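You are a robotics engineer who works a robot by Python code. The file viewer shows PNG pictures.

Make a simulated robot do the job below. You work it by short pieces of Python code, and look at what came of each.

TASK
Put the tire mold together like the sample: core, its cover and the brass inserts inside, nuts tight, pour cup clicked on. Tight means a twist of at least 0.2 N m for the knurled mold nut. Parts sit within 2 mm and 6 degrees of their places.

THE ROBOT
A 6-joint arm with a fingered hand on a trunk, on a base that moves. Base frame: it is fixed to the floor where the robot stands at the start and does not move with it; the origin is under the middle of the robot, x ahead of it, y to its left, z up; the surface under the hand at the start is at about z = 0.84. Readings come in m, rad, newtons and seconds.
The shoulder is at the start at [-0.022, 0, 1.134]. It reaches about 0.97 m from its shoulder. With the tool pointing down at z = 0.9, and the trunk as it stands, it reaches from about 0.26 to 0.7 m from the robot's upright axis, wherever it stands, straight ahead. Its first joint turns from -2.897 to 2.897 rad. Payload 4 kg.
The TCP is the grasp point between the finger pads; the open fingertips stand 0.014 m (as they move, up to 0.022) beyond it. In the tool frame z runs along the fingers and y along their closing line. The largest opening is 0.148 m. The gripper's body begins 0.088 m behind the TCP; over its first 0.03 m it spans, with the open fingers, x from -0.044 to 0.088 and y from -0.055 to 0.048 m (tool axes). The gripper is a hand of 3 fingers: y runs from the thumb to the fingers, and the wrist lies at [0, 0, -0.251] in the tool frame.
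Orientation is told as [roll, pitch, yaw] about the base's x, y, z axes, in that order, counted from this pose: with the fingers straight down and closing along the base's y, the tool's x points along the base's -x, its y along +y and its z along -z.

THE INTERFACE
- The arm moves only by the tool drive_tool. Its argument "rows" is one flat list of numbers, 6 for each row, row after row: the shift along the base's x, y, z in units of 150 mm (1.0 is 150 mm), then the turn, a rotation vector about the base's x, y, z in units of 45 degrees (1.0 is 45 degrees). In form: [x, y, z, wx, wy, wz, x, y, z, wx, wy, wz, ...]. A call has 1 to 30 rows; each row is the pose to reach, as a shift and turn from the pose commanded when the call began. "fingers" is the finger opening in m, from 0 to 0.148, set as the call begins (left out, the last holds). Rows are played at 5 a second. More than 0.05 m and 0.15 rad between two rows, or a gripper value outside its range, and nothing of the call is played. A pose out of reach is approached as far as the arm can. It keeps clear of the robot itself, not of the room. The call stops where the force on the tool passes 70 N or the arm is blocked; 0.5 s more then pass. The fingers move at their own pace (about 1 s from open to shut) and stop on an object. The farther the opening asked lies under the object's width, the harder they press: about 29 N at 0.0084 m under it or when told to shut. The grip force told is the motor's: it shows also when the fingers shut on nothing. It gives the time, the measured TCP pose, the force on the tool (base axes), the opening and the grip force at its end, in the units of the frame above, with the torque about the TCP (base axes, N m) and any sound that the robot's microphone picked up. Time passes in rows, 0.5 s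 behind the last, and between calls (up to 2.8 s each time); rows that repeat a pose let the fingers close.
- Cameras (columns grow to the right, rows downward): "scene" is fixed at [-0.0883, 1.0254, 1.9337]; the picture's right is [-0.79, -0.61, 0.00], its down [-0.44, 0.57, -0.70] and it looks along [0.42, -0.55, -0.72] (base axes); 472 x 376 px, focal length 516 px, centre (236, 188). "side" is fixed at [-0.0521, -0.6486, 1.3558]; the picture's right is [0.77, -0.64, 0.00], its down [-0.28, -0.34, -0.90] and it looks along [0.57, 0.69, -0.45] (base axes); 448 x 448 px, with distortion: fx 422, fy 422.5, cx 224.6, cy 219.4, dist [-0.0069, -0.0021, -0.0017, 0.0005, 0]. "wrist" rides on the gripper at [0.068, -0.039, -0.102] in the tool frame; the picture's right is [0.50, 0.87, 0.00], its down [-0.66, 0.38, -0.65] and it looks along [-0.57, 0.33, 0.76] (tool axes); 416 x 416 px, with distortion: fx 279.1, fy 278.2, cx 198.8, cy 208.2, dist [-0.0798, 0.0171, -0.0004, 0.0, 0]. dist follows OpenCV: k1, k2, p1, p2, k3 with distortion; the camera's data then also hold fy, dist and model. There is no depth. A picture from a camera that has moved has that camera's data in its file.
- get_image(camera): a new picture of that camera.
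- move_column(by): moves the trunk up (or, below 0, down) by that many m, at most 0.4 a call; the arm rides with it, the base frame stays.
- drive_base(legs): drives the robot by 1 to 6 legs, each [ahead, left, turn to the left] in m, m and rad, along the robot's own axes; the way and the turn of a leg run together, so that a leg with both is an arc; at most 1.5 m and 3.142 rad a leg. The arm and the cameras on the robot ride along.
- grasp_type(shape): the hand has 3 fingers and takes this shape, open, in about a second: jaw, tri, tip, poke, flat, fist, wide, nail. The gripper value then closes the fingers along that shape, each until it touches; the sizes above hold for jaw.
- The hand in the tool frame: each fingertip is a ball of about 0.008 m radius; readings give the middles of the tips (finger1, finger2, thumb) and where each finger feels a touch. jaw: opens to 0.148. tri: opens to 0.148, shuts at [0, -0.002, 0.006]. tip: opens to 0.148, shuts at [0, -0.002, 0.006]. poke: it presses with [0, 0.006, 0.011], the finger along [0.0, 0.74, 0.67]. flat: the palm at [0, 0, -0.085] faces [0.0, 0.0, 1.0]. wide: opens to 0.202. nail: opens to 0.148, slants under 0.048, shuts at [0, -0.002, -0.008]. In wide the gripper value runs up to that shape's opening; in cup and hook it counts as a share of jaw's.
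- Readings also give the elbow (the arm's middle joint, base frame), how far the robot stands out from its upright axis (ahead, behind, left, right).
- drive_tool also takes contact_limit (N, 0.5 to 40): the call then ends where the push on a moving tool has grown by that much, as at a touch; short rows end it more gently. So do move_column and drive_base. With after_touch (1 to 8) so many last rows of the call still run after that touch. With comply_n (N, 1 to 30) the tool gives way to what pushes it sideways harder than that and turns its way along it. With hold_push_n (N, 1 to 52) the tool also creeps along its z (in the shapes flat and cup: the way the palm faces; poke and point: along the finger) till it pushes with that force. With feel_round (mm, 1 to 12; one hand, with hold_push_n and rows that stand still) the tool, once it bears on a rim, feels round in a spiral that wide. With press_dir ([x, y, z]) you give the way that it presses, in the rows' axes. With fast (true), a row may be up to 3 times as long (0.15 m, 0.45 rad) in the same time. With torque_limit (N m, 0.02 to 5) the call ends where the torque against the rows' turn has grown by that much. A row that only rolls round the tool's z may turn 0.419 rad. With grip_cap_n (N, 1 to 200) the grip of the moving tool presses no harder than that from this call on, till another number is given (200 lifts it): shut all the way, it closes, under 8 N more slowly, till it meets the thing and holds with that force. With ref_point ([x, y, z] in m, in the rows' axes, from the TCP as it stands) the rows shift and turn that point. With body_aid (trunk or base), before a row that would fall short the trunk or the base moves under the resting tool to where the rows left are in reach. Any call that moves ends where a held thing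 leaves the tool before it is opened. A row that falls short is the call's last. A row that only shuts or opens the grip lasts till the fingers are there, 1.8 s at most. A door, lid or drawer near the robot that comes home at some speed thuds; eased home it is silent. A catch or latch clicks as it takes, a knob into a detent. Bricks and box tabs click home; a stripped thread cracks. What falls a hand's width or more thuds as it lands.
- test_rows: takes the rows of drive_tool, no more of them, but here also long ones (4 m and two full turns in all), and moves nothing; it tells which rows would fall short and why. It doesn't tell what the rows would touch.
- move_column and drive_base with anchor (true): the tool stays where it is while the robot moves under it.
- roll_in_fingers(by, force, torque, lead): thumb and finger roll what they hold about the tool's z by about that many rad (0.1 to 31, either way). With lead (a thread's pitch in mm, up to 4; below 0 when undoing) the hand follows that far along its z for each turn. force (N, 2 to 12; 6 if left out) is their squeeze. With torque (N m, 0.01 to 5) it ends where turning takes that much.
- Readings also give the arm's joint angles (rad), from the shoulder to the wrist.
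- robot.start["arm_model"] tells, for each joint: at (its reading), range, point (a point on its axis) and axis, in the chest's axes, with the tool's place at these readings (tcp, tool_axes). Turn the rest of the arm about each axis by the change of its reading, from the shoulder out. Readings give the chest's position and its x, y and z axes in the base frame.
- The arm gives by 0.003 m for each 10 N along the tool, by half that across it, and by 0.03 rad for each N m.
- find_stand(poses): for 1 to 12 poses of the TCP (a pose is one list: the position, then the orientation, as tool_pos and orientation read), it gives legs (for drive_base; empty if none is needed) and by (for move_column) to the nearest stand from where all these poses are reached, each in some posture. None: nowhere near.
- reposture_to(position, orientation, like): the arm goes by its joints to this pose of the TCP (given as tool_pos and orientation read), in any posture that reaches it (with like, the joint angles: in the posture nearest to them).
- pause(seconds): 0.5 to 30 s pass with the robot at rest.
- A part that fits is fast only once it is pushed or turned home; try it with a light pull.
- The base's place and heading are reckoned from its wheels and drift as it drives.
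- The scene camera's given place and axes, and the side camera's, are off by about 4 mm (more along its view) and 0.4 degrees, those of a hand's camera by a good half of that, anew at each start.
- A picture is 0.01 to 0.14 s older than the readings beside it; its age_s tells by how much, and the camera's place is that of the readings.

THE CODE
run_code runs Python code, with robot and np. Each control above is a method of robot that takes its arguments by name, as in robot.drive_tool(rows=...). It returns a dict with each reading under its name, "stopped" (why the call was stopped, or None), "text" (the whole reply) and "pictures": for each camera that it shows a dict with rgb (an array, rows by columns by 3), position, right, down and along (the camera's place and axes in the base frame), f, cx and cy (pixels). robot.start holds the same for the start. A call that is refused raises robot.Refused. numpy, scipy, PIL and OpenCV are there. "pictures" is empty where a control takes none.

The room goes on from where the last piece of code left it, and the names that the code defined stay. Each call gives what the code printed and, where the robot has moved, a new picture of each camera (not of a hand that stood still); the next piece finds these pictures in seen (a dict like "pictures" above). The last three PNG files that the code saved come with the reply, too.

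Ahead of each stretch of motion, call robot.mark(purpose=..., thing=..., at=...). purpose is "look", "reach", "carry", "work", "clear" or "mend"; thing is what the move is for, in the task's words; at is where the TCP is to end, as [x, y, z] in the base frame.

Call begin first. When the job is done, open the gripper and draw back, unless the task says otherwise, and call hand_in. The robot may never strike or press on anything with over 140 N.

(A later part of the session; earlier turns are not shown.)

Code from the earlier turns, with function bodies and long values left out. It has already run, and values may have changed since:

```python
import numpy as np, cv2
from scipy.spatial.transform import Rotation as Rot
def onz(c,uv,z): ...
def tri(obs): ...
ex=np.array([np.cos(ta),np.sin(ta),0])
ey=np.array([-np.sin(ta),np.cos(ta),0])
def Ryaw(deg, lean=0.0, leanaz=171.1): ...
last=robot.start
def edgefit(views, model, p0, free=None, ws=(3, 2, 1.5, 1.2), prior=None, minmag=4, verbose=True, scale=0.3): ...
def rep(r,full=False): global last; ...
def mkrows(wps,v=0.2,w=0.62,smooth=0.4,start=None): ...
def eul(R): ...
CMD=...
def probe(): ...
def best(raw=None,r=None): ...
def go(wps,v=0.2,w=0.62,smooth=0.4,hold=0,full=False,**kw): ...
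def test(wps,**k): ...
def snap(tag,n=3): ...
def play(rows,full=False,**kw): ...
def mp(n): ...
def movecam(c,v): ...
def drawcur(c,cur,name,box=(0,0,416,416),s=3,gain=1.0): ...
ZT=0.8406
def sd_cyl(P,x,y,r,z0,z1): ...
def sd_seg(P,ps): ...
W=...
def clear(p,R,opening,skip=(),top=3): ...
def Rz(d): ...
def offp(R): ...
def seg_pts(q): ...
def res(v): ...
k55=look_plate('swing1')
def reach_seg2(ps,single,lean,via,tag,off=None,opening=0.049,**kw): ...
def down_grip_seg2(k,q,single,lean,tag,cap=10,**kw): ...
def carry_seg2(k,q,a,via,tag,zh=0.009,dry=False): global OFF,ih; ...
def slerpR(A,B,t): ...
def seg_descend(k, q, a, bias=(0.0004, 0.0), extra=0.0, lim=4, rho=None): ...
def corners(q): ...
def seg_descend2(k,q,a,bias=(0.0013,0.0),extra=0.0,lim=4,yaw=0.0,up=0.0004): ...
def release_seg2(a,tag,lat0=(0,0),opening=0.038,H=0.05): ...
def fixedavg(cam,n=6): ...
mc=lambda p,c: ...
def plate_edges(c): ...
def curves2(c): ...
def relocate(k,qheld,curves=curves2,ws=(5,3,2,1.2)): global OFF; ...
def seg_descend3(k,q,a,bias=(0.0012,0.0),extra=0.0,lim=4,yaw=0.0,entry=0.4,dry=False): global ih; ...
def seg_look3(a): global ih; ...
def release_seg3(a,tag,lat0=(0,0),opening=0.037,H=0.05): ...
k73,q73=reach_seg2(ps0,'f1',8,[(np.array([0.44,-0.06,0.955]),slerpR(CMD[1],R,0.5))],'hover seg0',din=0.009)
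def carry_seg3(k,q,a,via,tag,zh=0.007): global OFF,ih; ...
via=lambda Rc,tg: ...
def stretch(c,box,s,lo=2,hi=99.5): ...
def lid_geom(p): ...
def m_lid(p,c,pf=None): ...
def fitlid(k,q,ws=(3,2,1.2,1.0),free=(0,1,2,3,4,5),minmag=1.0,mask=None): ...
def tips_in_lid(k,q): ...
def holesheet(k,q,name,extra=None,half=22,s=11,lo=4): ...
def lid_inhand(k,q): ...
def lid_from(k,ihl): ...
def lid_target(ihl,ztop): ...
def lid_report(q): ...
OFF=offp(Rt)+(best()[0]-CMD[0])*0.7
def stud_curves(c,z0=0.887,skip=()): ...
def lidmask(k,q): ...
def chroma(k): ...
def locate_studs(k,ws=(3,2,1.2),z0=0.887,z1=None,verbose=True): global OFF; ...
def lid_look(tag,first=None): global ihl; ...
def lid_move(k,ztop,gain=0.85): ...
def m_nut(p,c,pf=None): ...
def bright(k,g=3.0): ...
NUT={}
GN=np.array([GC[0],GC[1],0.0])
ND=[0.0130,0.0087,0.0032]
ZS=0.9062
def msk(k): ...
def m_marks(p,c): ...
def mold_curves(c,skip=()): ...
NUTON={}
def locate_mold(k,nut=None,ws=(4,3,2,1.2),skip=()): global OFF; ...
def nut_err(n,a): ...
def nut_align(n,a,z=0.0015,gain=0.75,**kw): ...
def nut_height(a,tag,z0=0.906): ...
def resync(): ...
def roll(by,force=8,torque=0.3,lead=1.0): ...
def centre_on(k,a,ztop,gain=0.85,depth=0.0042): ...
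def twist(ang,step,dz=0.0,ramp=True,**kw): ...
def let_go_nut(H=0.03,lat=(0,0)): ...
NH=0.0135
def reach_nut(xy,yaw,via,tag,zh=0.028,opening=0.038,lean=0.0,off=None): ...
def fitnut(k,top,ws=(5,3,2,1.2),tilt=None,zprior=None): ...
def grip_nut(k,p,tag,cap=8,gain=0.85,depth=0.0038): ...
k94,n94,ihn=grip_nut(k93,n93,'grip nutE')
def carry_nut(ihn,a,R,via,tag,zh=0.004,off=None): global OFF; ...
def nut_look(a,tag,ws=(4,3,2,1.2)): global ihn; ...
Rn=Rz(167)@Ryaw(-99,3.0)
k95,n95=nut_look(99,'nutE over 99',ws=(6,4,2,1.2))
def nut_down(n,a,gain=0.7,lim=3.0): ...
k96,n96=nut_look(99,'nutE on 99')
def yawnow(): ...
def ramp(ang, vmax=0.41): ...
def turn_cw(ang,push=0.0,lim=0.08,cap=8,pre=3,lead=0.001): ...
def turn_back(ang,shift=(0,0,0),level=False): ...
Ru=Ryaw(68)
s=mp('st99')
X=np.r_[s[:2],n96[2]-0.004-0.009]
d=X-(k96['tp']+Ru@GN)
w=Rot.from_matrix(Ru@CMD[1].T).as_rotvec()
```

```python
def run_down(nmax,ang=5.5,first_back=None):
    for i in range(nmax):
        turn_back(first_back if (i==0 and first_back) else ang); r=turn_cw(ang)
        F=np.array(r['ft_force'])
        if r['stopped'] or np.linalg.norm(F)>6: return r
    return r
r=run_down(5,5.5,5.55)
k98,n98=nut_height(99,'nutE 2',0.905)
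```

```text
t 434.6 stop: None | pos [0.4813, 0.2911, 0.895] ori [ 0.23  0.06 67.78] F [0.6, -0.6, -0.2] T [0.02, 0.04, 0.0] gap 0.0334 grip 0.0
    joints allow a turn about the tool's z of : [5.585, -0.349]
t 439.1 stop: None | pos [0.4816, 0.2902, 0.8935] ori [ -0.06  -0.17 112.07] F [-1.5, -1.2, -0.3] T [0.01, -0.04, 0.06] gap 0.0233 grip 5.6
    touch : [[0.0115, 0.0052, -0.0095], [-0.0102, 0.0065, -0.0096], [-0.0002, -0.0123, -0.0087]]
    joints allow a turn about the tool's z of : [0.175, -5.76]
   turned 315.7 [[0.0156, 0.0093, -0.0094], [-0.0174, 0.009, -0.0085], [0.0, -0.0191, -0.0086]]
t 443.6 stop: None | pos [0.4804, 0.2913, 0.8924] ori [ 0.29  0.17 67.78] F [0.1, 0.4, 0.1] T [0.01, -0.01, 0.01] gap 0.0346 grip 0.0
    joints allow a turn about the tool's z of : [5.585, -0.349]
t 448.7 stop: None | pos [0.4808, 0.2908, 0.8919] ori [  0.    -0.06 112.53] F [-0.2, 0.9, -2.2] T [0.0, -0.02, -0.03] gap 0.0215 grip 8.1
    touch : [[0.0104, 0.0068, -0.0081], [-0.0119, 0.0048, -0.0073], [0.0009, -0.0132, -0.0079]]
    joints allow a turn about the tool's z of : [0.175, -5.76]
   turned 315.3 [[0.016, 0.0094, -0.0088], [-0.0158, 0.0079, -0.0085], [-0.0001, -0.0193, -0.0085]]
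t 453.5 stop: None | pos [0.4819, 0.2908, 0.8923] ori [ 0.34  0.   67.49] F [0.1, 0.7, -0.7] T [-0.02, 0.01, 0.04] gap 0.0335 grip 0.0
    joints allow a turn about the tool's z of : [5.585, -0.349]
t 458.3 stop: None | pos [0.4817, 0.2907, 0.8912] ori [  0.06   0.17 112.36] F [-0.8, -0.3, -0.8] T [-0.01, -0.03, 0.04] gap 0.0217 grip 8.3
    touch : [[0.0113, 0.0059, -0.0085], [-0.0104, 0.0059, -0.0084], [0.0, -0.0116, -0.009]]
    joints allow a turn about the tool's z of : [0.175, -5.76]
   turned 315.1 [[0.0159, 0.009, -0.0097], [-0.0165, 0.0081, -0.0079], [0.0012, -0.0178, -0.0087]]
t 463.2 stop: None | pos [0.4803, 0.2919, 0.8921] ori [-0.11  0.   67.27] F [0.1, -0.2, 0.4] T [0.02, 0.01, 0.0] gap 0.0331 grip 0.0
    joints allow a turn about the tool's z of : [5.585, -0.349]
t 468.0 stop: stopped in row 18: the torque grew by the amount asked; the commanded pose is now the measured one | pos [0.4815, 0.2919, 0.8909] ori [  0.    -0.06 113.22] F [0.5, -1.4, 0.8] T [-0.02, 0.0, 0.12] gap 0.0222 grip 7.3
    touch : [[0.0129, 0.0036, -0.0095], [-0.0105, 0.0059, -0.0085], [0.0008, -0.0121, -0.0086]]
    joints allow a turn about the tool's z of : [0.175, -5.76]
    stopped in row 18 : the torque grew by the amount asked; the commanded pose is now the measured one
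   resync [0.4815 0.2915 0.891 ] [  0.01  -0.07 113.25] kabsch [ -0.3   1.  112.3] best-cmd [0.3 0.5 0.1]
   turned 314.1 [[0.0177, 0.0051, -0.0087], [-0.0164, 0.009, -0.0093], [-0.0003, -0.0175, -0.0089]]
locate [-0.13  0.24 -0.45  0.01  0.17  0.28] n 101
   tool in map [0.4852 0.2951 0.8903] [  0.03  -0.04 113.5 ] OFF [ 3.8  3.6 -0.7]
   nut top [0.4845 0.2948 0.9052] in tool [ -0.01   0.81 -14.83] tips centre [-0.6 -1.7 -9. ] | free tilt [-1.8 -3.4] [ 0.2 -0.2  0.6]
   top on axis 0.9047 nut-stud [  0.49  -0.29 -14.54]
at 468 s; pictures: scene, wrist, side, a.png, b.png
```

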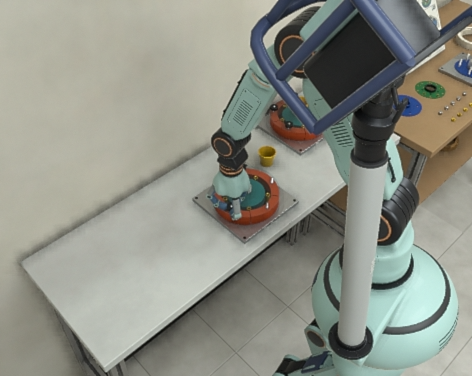

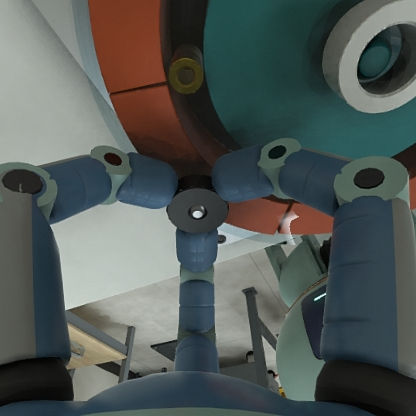

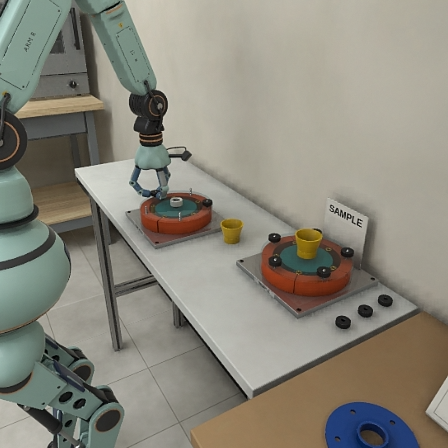

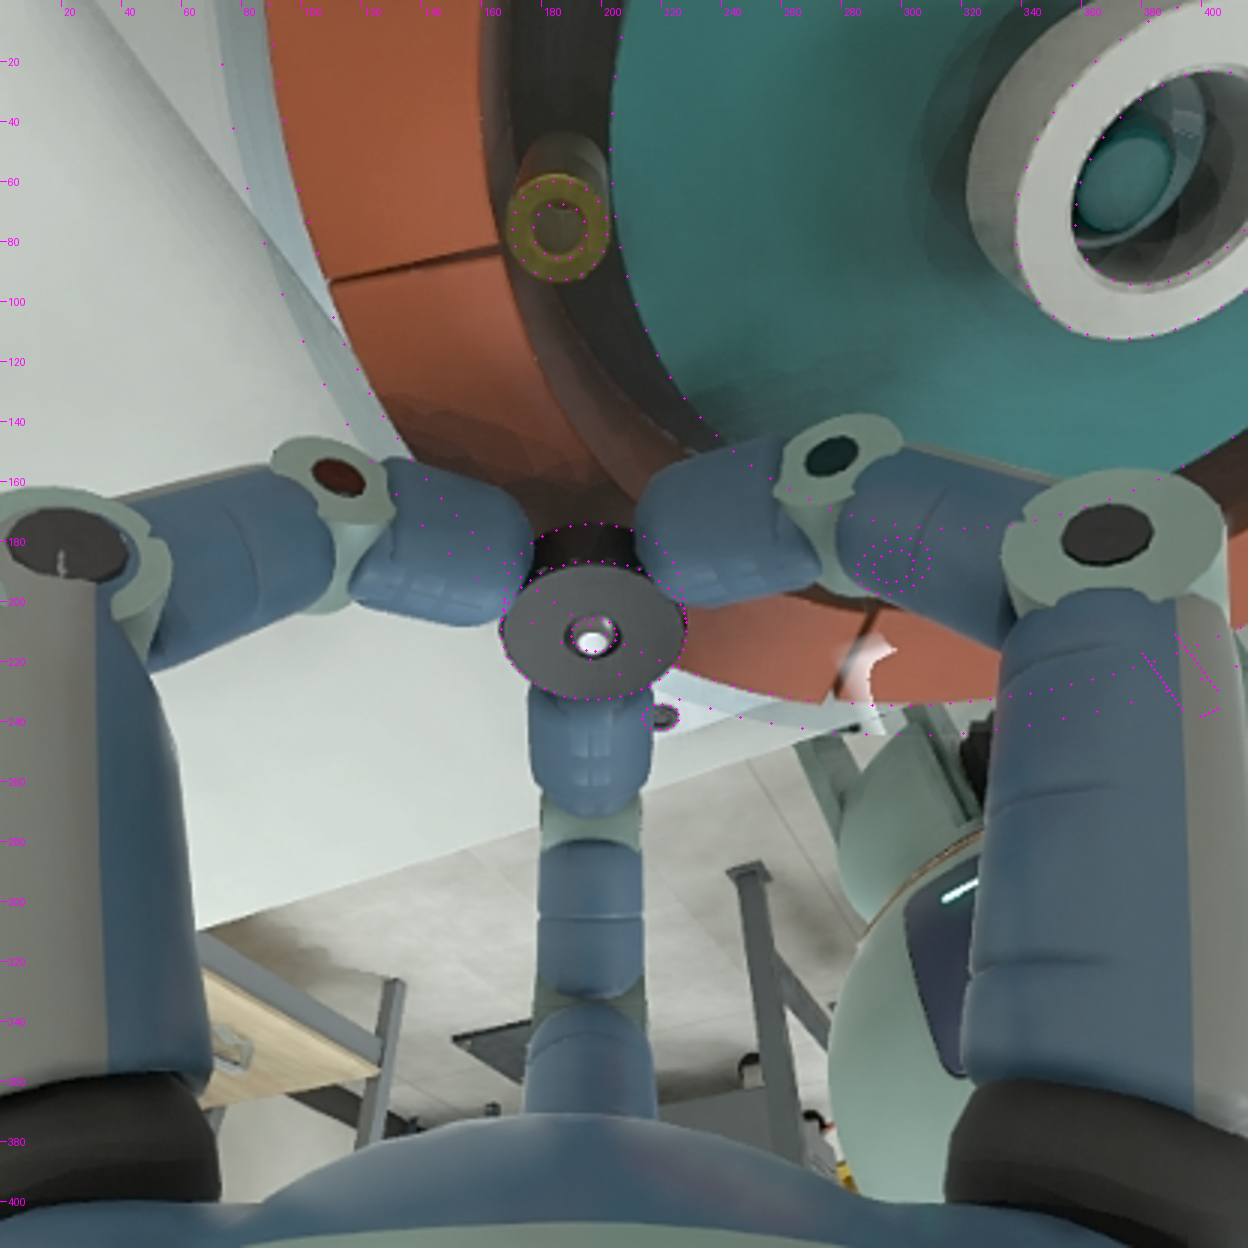

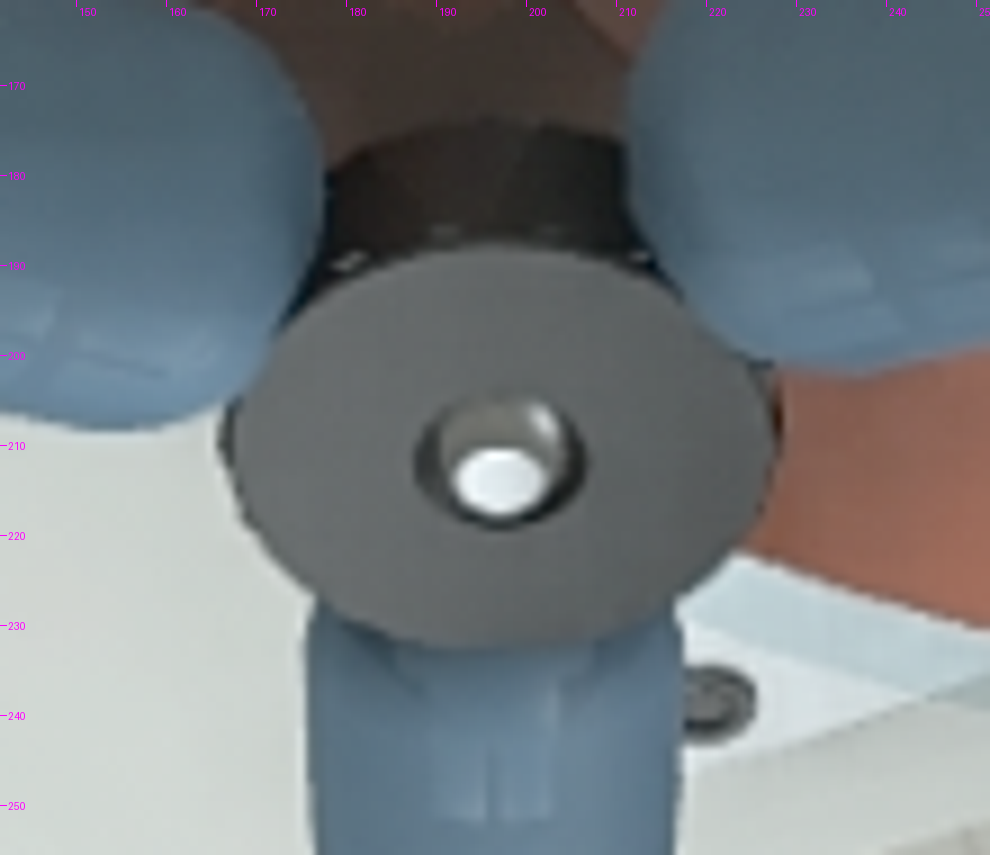

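```python
def tighten(maxang,target=0.31,pre=4,step=0.09):
    T0=last['wrist_torque'][2] if pre==0 else 0.0
    a=np.r_[np.zeros(pre),np.arange(step,maxang+1e-6,step)][:30]; rows=np.c_[0*a,0*a,0*a,0*a,0*a,-a/(np.pi/4)]; y0=yawnow(); p0,Rp=CMD[0].copy(),CMD[1].copy()
    r=rep(robot.drive_tool(rows=[float(x) for x in rows.ravel()],fingers=0.005,grip_cap_n=18,torque_limit=float(max(0.03,target-T0))))
    if r['stopped']: resync()
    else: CMD[1]=Rz(-np.rad2deg(a[-1]))@Rp
    print('   turned',round((y0-yawnow())%360,1),r['fingertips']); return r
d=centre_on(k98,99,0.9047); turn_back(2.0,shift=d*[0.7,0.7,1])
r=tighten(1.9,target=0.30)
```

```text
centre [-0.2 -0.9  1.4]
t 470.5 stop: None | pos [0.4808, 0.2905, 0.8918] ori [   0.11    0.11 -132.24] F [1.1, 0.1, -0.4] T [0.01, 0.01, -0.01] gap 0.0351 grip 0.1
    joints allow a turn about the tool's z of : [2.094, -3.84]
t 478.3 stop: stopped in row 21: the torque grew by the amount asked; the commanded pose is now the measured one | pos [0.4812, 0.2905, 0.892] ori [ -0.17   0.   151.72] F [0.5, -1.3, 0.1] T [0.01, 0.0, 0.28] gap 0.0138 grip 18.3
    touch : [[0.0114, 0.0046, -0.0086], [-0.0113, 0.0063, -0.0093], [0.0001, -0.0137, -0.0082]]
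    joints allow a turn about the tool's z of : [0.873, -5.061]
    stopped in row 21 : the torque grew by the amount asked; the commanded pose is now the measured one
   resync [0.481  0.2913 0.8922] [ -0.18  -0.05 151.69] kabsch [ -2.3   2.  151.7] best-cmd [ 0.1 -0.6 -0.4]
   turned 76.1 [[0.0141, 0.0067, -0.0086], [-0.0123, 0.0067, -0.0095], [-0.0005, -0.0153, -0.0072]]
at 478 s; pictures: scene, wrist, side
```

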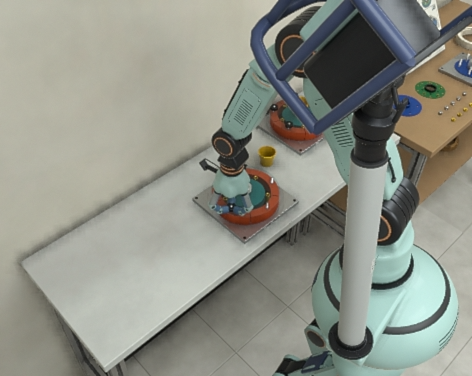

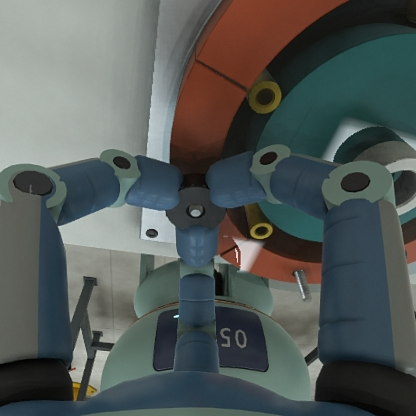

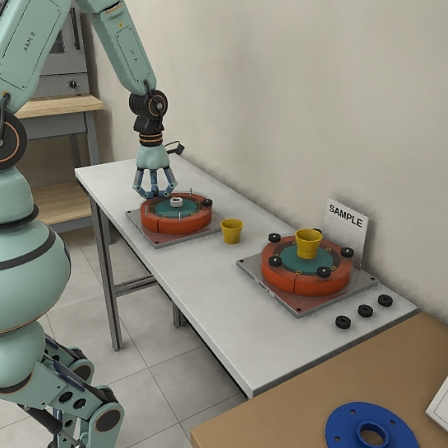

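```python
s=mp('st99'); NUTON[99]=np.r_[s[:2],0.9045,ND]; NUTON[315][2]=0.9045; W['nut99']=('cyl',s[0],s[1],0.0132,0.891,0.906)
cs5=fixedavg('side',4)
for nm,xy in (('A',(0.493,-0.3273)),('B',(0.5528,-0.3344)),('C',(0.6094,-0.3405))):
    vs=[cs5,msk(k73)]; p,_=edgefit(vs,m_nut,np.r_[xy,ZT+NH,ND],free=[0,1],ws=(3,2,1.2),minmag=2,verbose=False); NUT[nm]=p; print(nm,p[:2],'u,v',round(ex[:2]@p[:2],4),round(ey[:2]@p[:2],4))
drawcur(cs5,sum([m_nut(NUT[n],cs5) for n in 'ABC'],[]),'a.png',box=(230,185,430,345),s=8)
for uv in ((298.5,310),(377,279),(236.5,260)):
    P=np.ravel(onz(cs5,uv,0.8527)); print('plate corner',P,round(ex@P,4),round(ey@P,4))
P,e=tri([(cs5,(368.5,215.5)),(k55,(286,362.5))]); print('sign a',P,ex@P,ey@P,e)
P,e=tri([(cs5,(368.5,215.5)),(k55,(259,362))]); print('sign b',P,ex@P,ey@P,e)
P,e=tri([(cs5,(328,198)),(k55,(286,362.5))]); print('sign c',P,ex@P,ey@P,e)
```

```text
A [ 0.4917 -0.3282] u,v 0.5366 -0.2481
B [ 0.5489 -0.3327] u,v 0.5937 -0.2438
C [ 0.6058 -0.3394] u,v 0.651 -0.2416
plate corner [ 0.4531 -0.2575  0.8527] 0.4875 -0.1843
plate corner [ 0.6548 -0.2944  0.8527] 0.6924 -0.1896
plate corner [ 0.4791 -0.0526  0.8527] 0.4815 0.0221
sign a [ 0.705  -0.224   0.9666] 0.7311488137274103 -0.11219698835453162 [array([ 1.21, -4.04]), array([-1.97, -4.41])]
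sign b [ 0.6589 -0.2486  0.9794] 0.6894610131264716 -0.14363350715777196 [array([-0.19,  0.56]), array([0.24, 0.57])]
sign c [ 0.6776 -0.1341  0.977 ] 0.6902187090590668 -0.027601182321207146 [array([ 0.2 , -0.72]), array([-0.41, -0.96])]
at 478 s; pictures: a.png
```

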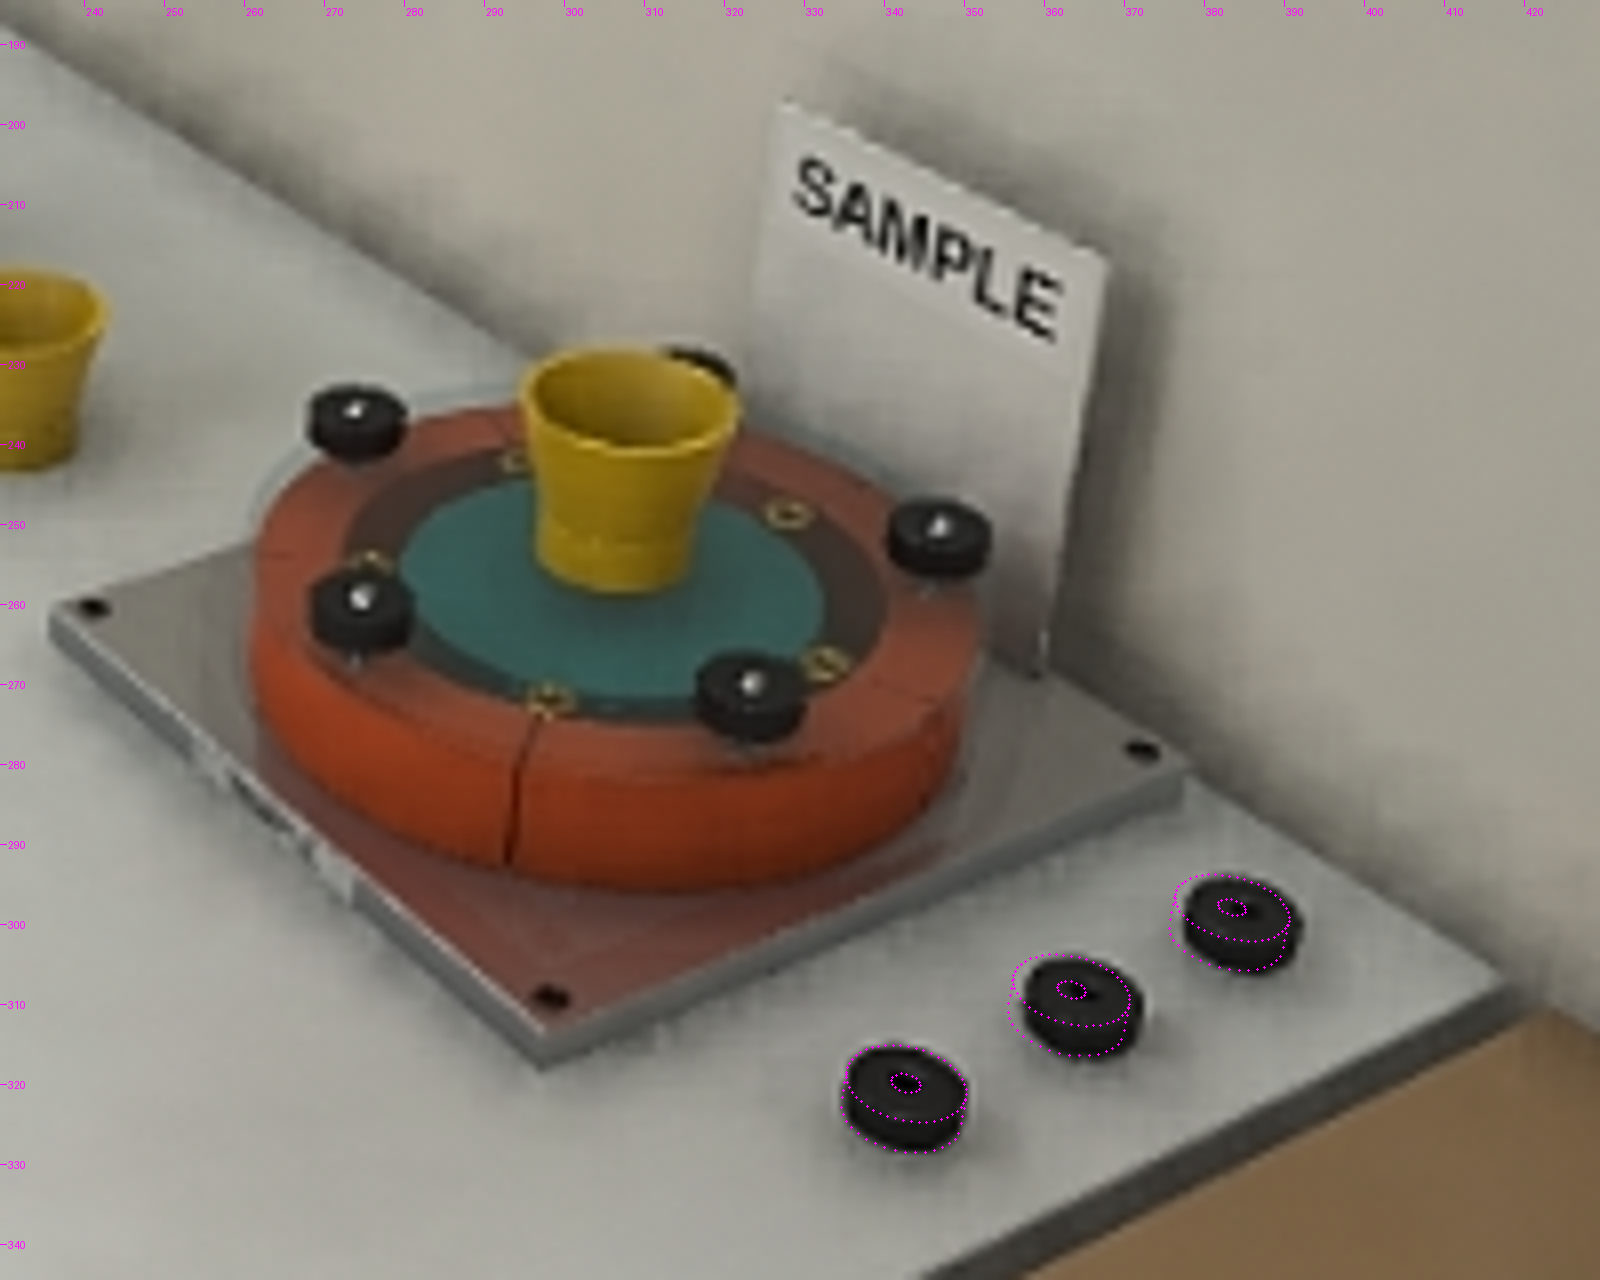

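```python
NUT['A'][:2]=[0.492,-0.3282]; NUT['B'][:2]=[0.551,-0.334]; NUT['C'][:2]=[0.608,-0.3405]
robot.mark(purpose='clear',thing='knurled mold nut',at=list(CMD[0]+[0,-0.01,0.05]))
dR=Rot.from_matrix(Ryaw(eul(CMD[1])[2])@CMD[1].T).as_rotvec()
rows=np.array([np.r_[np.array([0,y,z])/0.15,(dR*min(1,z/0.02)+[0,0,a])/(np.pi/4)] for y,z,a in ((0,0,0),(0,0.004,0),(0,0.015,0.03),(-0.002,0.03,0.15),(-0.006,0.043,0.29),(-0.01,0.05,0.38))])
play(rows,fingers=0.036)
robot.mark(purpose='reach',thing='knurled mold nut',at=[0.49,-0.332,0.842])
h0=last['robot x, y, heading']; r=rep(robot.drive_base(legs=[[-0.0304,-0.194,0.0]])); h1=r['robot x, y, heading']; print(h0,h1,r['stands out'])
CMD[1]=Rz(np.rad2deg(h1[2]-h0[2]))@CMD[1]; CMD[0]=probe(); print(CMD[0],best()[0]-CMD[0])
OFF=offp(CMD[1]); c=snap('after drive 2',4); k99=movecam(c,np.r_[OFF,0,0,0.004]); drawcur(k99,mold_curves(k99),'a.png')
```

```text
t 480.8 stop: None | pos [0.4819, 0.2804, 0.9434] ori [  0.17  -0.06 173.09] F [-0.4, 0.6, 0.0] T [-0.03, 0.03, 0.0] gap 0.0358 grip 0.1
    joints allow a turn about the tool's z of : [1.222, -4.712]
   cmd [0.481  0.2813 0.9422] [  0.01  -0.03 173.46] best-cmd mm [ 1.  -0.7  1.7]
t 483.4 stop: None | pos [0.4489, 0.0863, 0.9424] ori [  0.06  -0.17 172.52] F [0.8, 0.8, -0.4] T [0.0, 0.02, -0.01] gap 0.0358 grip 0.1
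[0.1225, 0.266, -0.001] [0.0922, 0.0773, -0.003] [0.455, 0.272, 0.341, 0.26]
[0.4501 0.0869 0.9432] [-0.0007 -0.0003 -0.0004]
at 483 s; pictures: scene, wrist, side, a.png
```

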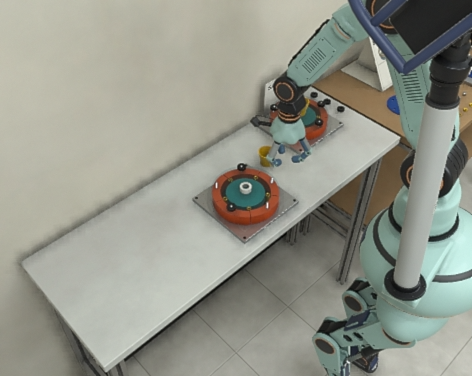

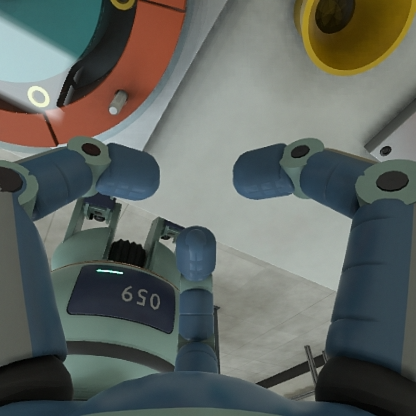

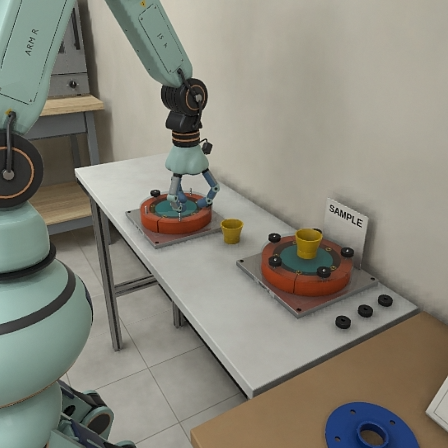

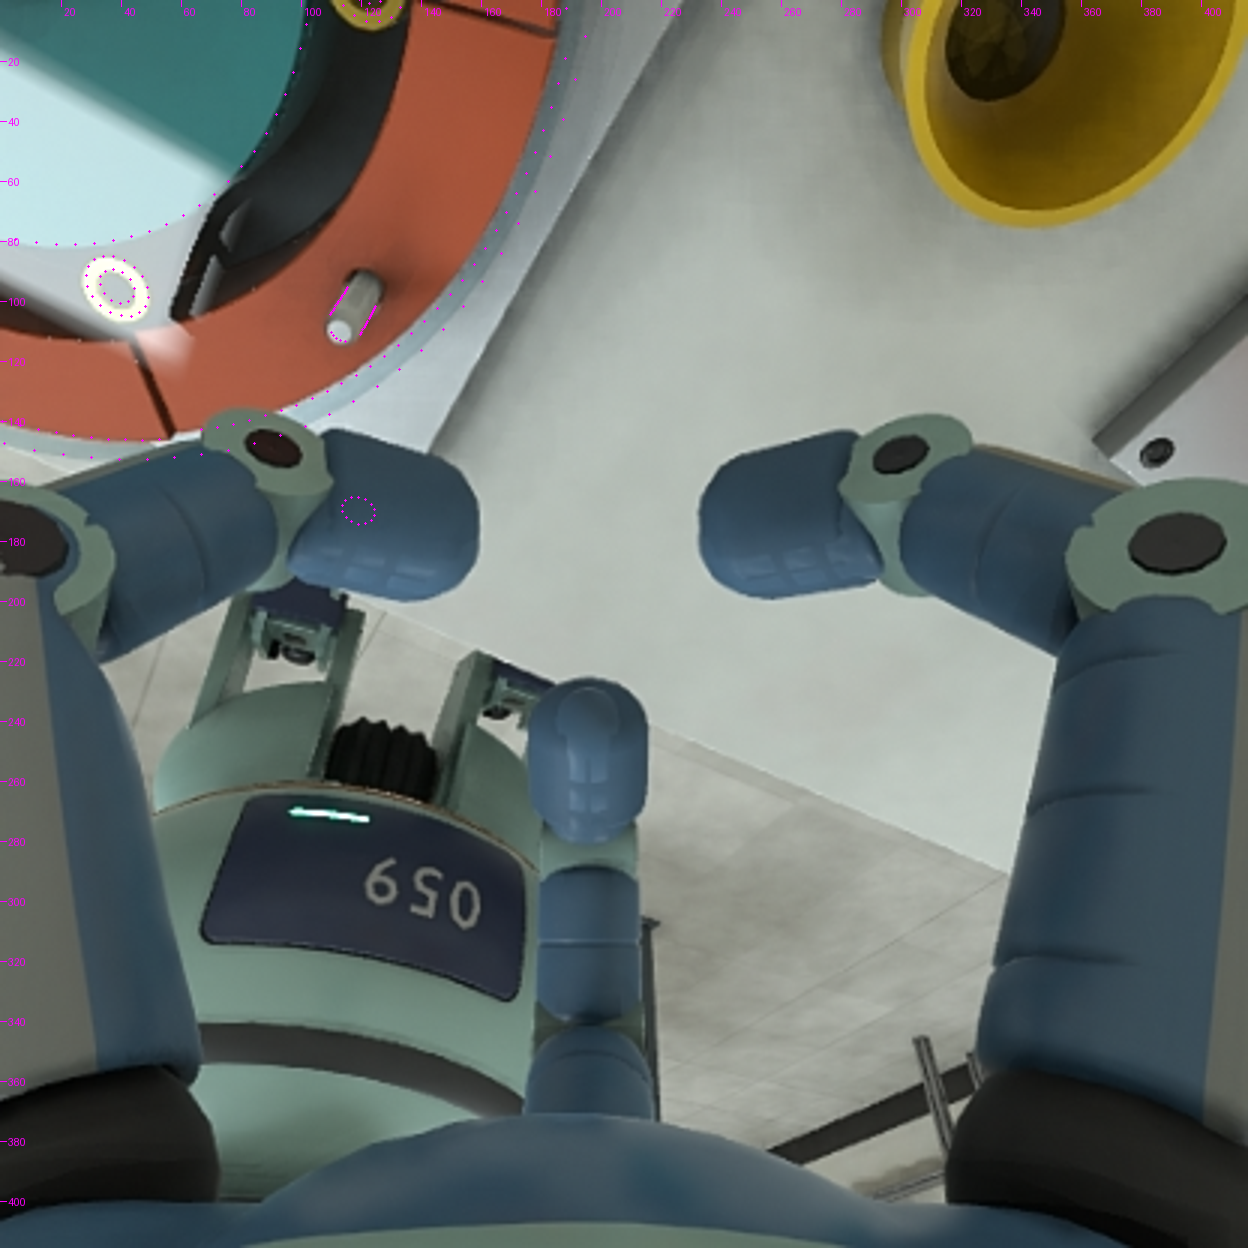

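```python
import inspect
from PIL import Image
ims=[]
for cam in ['scene','side','wrist']:
    r=robot.get_image(camera=cam); im=r['pictures'][cam]['rgb']
    Image.fromarray(im).resize((im.shape[1]*2,im.shape[0]*2),Image.LANCZOS).save(cam+'_now.png')
print(r['text'][:1500])
```

```text
taken
at 483 s; pictures: scene_now.png, side_now.png, wrist_now.png
```

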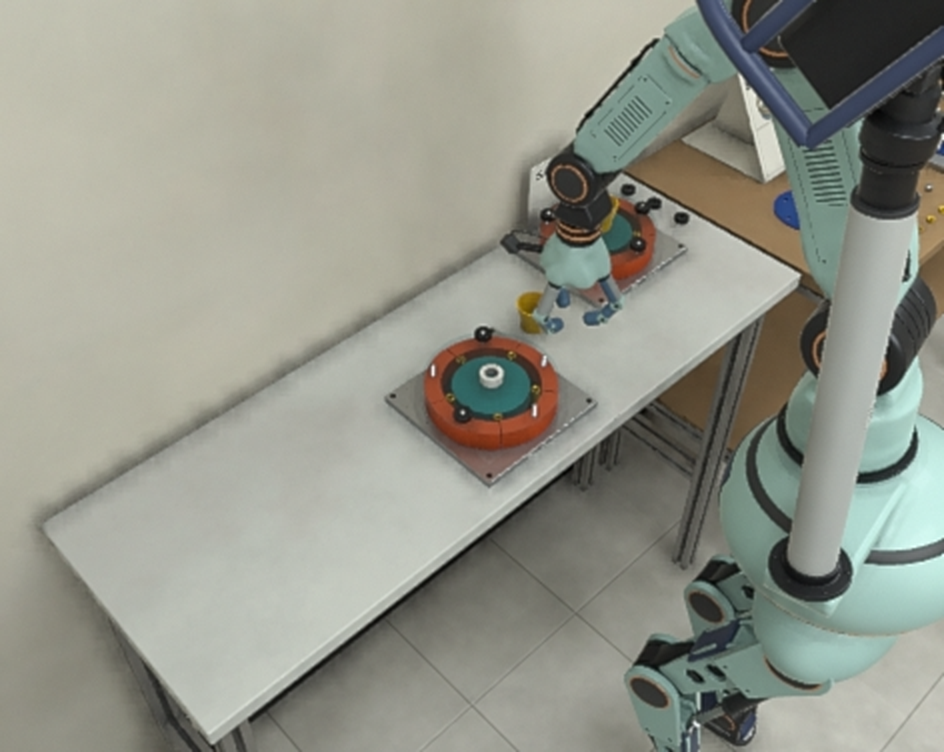

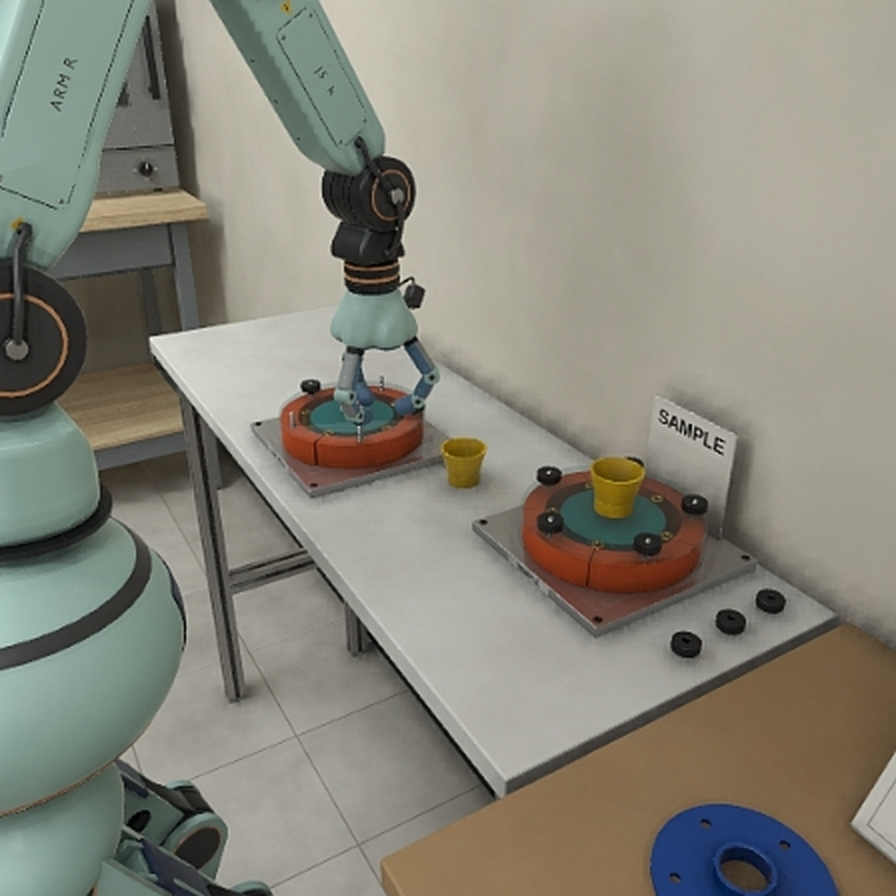

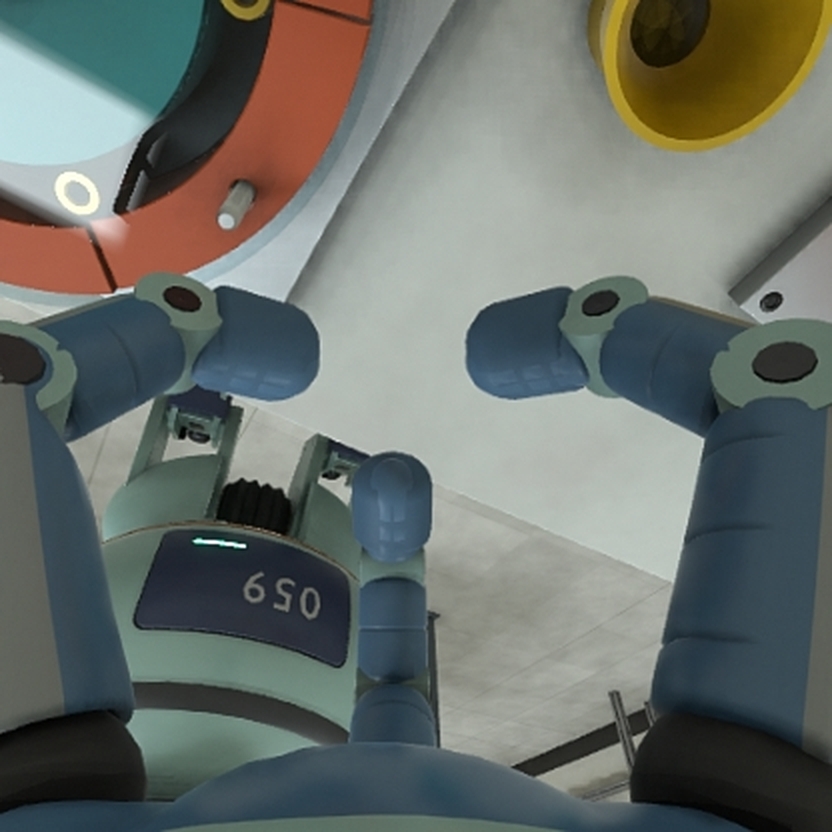

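```python
for n in 'ABC': W['nut'+n]=('cyl',NUT[n][0],NUT[n][1],0.0132,ZT,ZT+0.0142)
for i,v in enumerate(np.linspace(-0.03,-0.144,8)):
    q=0.69*ex+v*ey; W['sign%d'%i]=('cyl',q[0],q[1],0.009,ZT,0.979)
def pathclear(wps,opening,skip=(),v=0.2,w=0.72,smooth=0.6,held=None):
    rows=mkrows(wps,v,w,smooth,start=tuple(CMD)); out=[]
    for r in rows:
        p=CMD[0]+r[:3]*0.15+[0.002,0.0043,0]; R=Rot.from_rotvec(r[3:]*np.pi/4).as_matrix()@CMD[1]
        c=clear(p,R,opening,skip,top=2); s=''
        if held is not None:
            P=(p+R@held)[None]; s=min((round(float((sd_seg(P,o[1]) if o[0]=='seg' else sd_cyl(P,*o[1:]))[0])*1000,1),n) for n,o in W.items() if n not in skip)
        print(np.round(p,3),round(eul(R)[2]),c,s)
    print(len(rows))
R=Ryaw(1); off=offp(R); xy=NUT['A']; g=np.array([xy[0],xy[1],ZT+0.0095])-R@(GN+[0,0,-0.0085])-off; tg=g+[0,0,0.028]
viaA=lambda R:[(np.array([0.44,-0.09,0.95]),Ryaw(-105)),(np.array([0.455,-0.27,0.935]),Ryaw(-25))]
wps=viaA(R)+[(tg-0.008*ex+[0,0,0.02],R),(tg,None,0.05)]
pathclear(wps,0.038,skip=('nutA',)); print(test(wps,smooth=0.6,w=0.72)); print(clear(g+off,R,0.038,skip=('nutA',),top=4))
```

```text
[0.452 0.088 0.943] 175 [(29.8, 'st243', 'th'), (39.4, 'lid', 'th')] 
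[0.451 0.079 0.944] 179 [(35.6, 'st243', 'th'), (42.4, 'lid', 'th')] 
[0.451 0.065 0.944] -174 [(46.5, 'st243', 'th'), (50.4, 'lid', 'th')] 
[0.45  0.047 0.945] -166 [(59.6, 'cup', 'f1'), (62.2, 'st243', 'th')] 
[0.449 0.029 0.946] -158 [(61.3, 'cup', 'f1'), (78.3, 'lid', 'th')] 
[0.448 0.011 0.946] -150 [(65.1, 'cup', 'f1'), (91.7, 'table', 'f1')] 
[ 0.447 -0.007  0.947] -141 [(70.5, 'cup', 'f1'), (92.3, 'table', 'f1')] 
[ 0.446 -0.025  0.948] -133 [(77.6, 'cup', 'f1'), (79.2, 'sample', 'f2')] 
[ 0.444 -0.042  0.948] -125 [(67.0, 'sample', 'f2'), (86.4, 'cup', 'f1')] 
[ 0.443 -0.06   0.949] -117 [(56.8, 'sample', 'f2'), (94.4, 'table', 'f1')] 
[ 0.443 -0.078  0.949] -109 [(47.9, 'sample', 'f2'), (94.6, 'table', 'f1')] 
[ 0.443 -0.096  0.949] -100 [(39.9, 'sample', 'f2'), (84.1, 'sampcup', 'f2')] 
[ 0.444 -0.115  0.948] -92 [(33.2, 'sample', 'f2'), (73.5, 'sampcup', 'f2')] 
[ 0.446 -0.133  0.946] -84 [(28.5, 'sample', 'f2'), (64.7, 'sampcup', 'f2')] 
[ 0.447 -0.152  0.945] -76 [(25.8, 'sample', 'f2'), (58.4, 'sampcup', 'f2')] 
[ 0.449 -0.17   0.943] -68 [(24.0, 'sample', 'f2'), (54.9, 'sampcup', 'f2')] 
[ 0.451 -0.189  0.941] -59 [(22.4, 'sample', 'f2'), (54.3, 'sampcup', 'f2')] 
[ 0.452 -0.207  0.94 ] -51 [(21.0, 'sample', 'f2'), (56.3, 'sampcup', 'f2')] 
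[ 0.454 -0.226  0.938] -43 [(20.4, 'sample', 'f2'), (60.6, 'sampcup', 'f2')] 
[ 0.455 -0.244  0.936] -35 [(21.3, 'sample', 'f2'), (66.5, 'sampcup', 'f2')] 
[ 0.459 -0.263  0.931] -26 [(22.0, 'sample', 'f2'), (72.3, 'sampcup', 'f2')] 
[ 0.465 -0.282  0.922] -18 [(22.0, 'sample', 'f2'), (67.6, 'table', 'f1')] 
[ 0.472 -0.301  0.909] -10 [(22.5, 'sample', 'f2'), (54.6, 'table', 'f1')] 
[ 0.48  -0.316  0.896] -4 [(25.0, 'sample', 'f2'), (41.6, 'table', 'f1')] 
[ 0.485 -0.325  0.885] 0 [(26.4, 'sample', 'f2'), (30.2, 'table', 'f1')] 
[ 0.489 -0.328  0.877] 1 [(22.0, 'table', 'f1'), (25.4, 'sample', 'f2')] 
[ 0.491 -0.328  0.872] 1 [(17.4, 'table', 'f1'), (21.7, 'nutB', 'f2')] 
[ 0.492 -0.328  0.87 ] 1 [(15.7, 'table', 'f1'), (20.3, 'nutB', 'f2')] 
28
would fall short: row 24, 25, 26, 27, 28 (row 24: joint 6 at its end (1 is at the shoulder); short by 0.004 m and 0.89 rad; another posture of the arm reaches the last pose; with body_aid the robot looks for a place from which the rows are in reach)

[(-13.0, 'table', 'f1'), (12.6, 'nutB', 'f2'), (23.4, 'sample', 'f2'), (62.5, 'nutC', 'f2')]
at 483 s; pictures: scene, wrist, side
```

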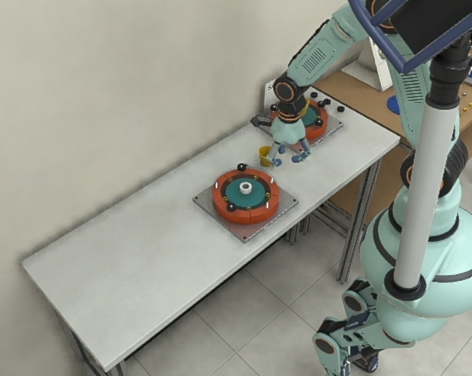

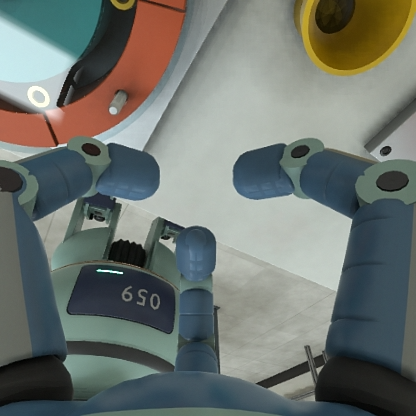

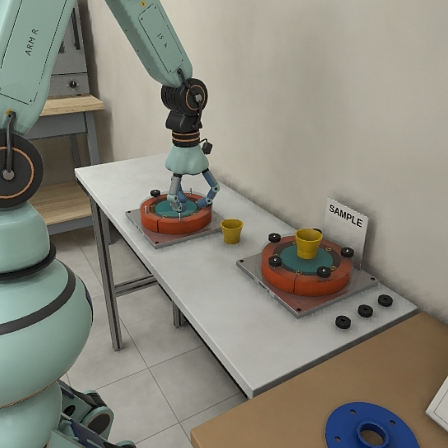

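```python
_mk0=mkrows
def mkrows(wps,v=0.2,w=0.62,smooth=0.4,start=None):
    rows=_mk0(wps,v,w,smooth,start); prev=np.zeros(3)
    for r in rows:
        a=r[3:]; n=np.linalg.norm(a)
        if n>1e-6:
            alt=a*(1-8/n)
            if np.linalg.norm(alt-prev)<np.linalg.norm(a-prev): r[3:]=alt
        prev=r[3:].copy()
    return rows
rows=mkrows(wps,0.2,0.72,0.6,start=tuple(CMD)); print(np.round(rows[-8:],3)); t=test(wps,smooth=0.6,w=0.72); print(t)
if 'fall short' not in t or 'no row' in t.lower():
    k,p=reach_nut(NUT['A'],1,viaA,'nA')
    print(p)
```

```text
[[ 0.045 -2.36  -0.079  0.001 -0.     3.561]
 [ 0.083 -2.487 -0.14   0.001 -0.     3.743]
 [ 0.135 -2.614 -0.226  0.001  0.     3.924]
 [ 0.184 -2.714 -0.313  0.001  0.     4.064]
 [ 0.222 -2.774 -0.389  0.001  0.     4.146]
 [ 0.247 -2.794 -0.444  0.001  0.     4.17 ]
 [ 0.259 -2.796 -0.474  0.001  0.     4.17 ]
 [ 0.263 -2.796 -0.486  0.001  0.     4.17 ]]
every row is in reach

t 489.3 stop: None | pos [0.4899, -0.3317, 0.871] ori [ 0.17 -0.11  0.29] F [0.4, -0.4, -0.3] T [0.0, -0.02, 0.0] gap 0.0378 grip 0.2
    joints allow a turn about the tool's z of : [5.411, -0.524]
   cmd [ 0.4896 -0.3326  0.8703] [0. 0. 1.] best-cmd mm [-0.2  1.1  0.1]
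[[0.0234, 0.0134, -0.0075], [-0.0242, 0.0143, -0.0071], [-0.0003, -0.0273, -0.0075]]
fit [ 0.4928 -0.3264  0.8534  0.0131  0.0087  0.0032] n 78 med 0.163 sd mm [0.13 0.08 0.22]
[ 0.4928 -0.3264  0.8534  0.0131  0.0087  0.0032]
at 489 s; pictures: scene, wrist, side, a.png
```

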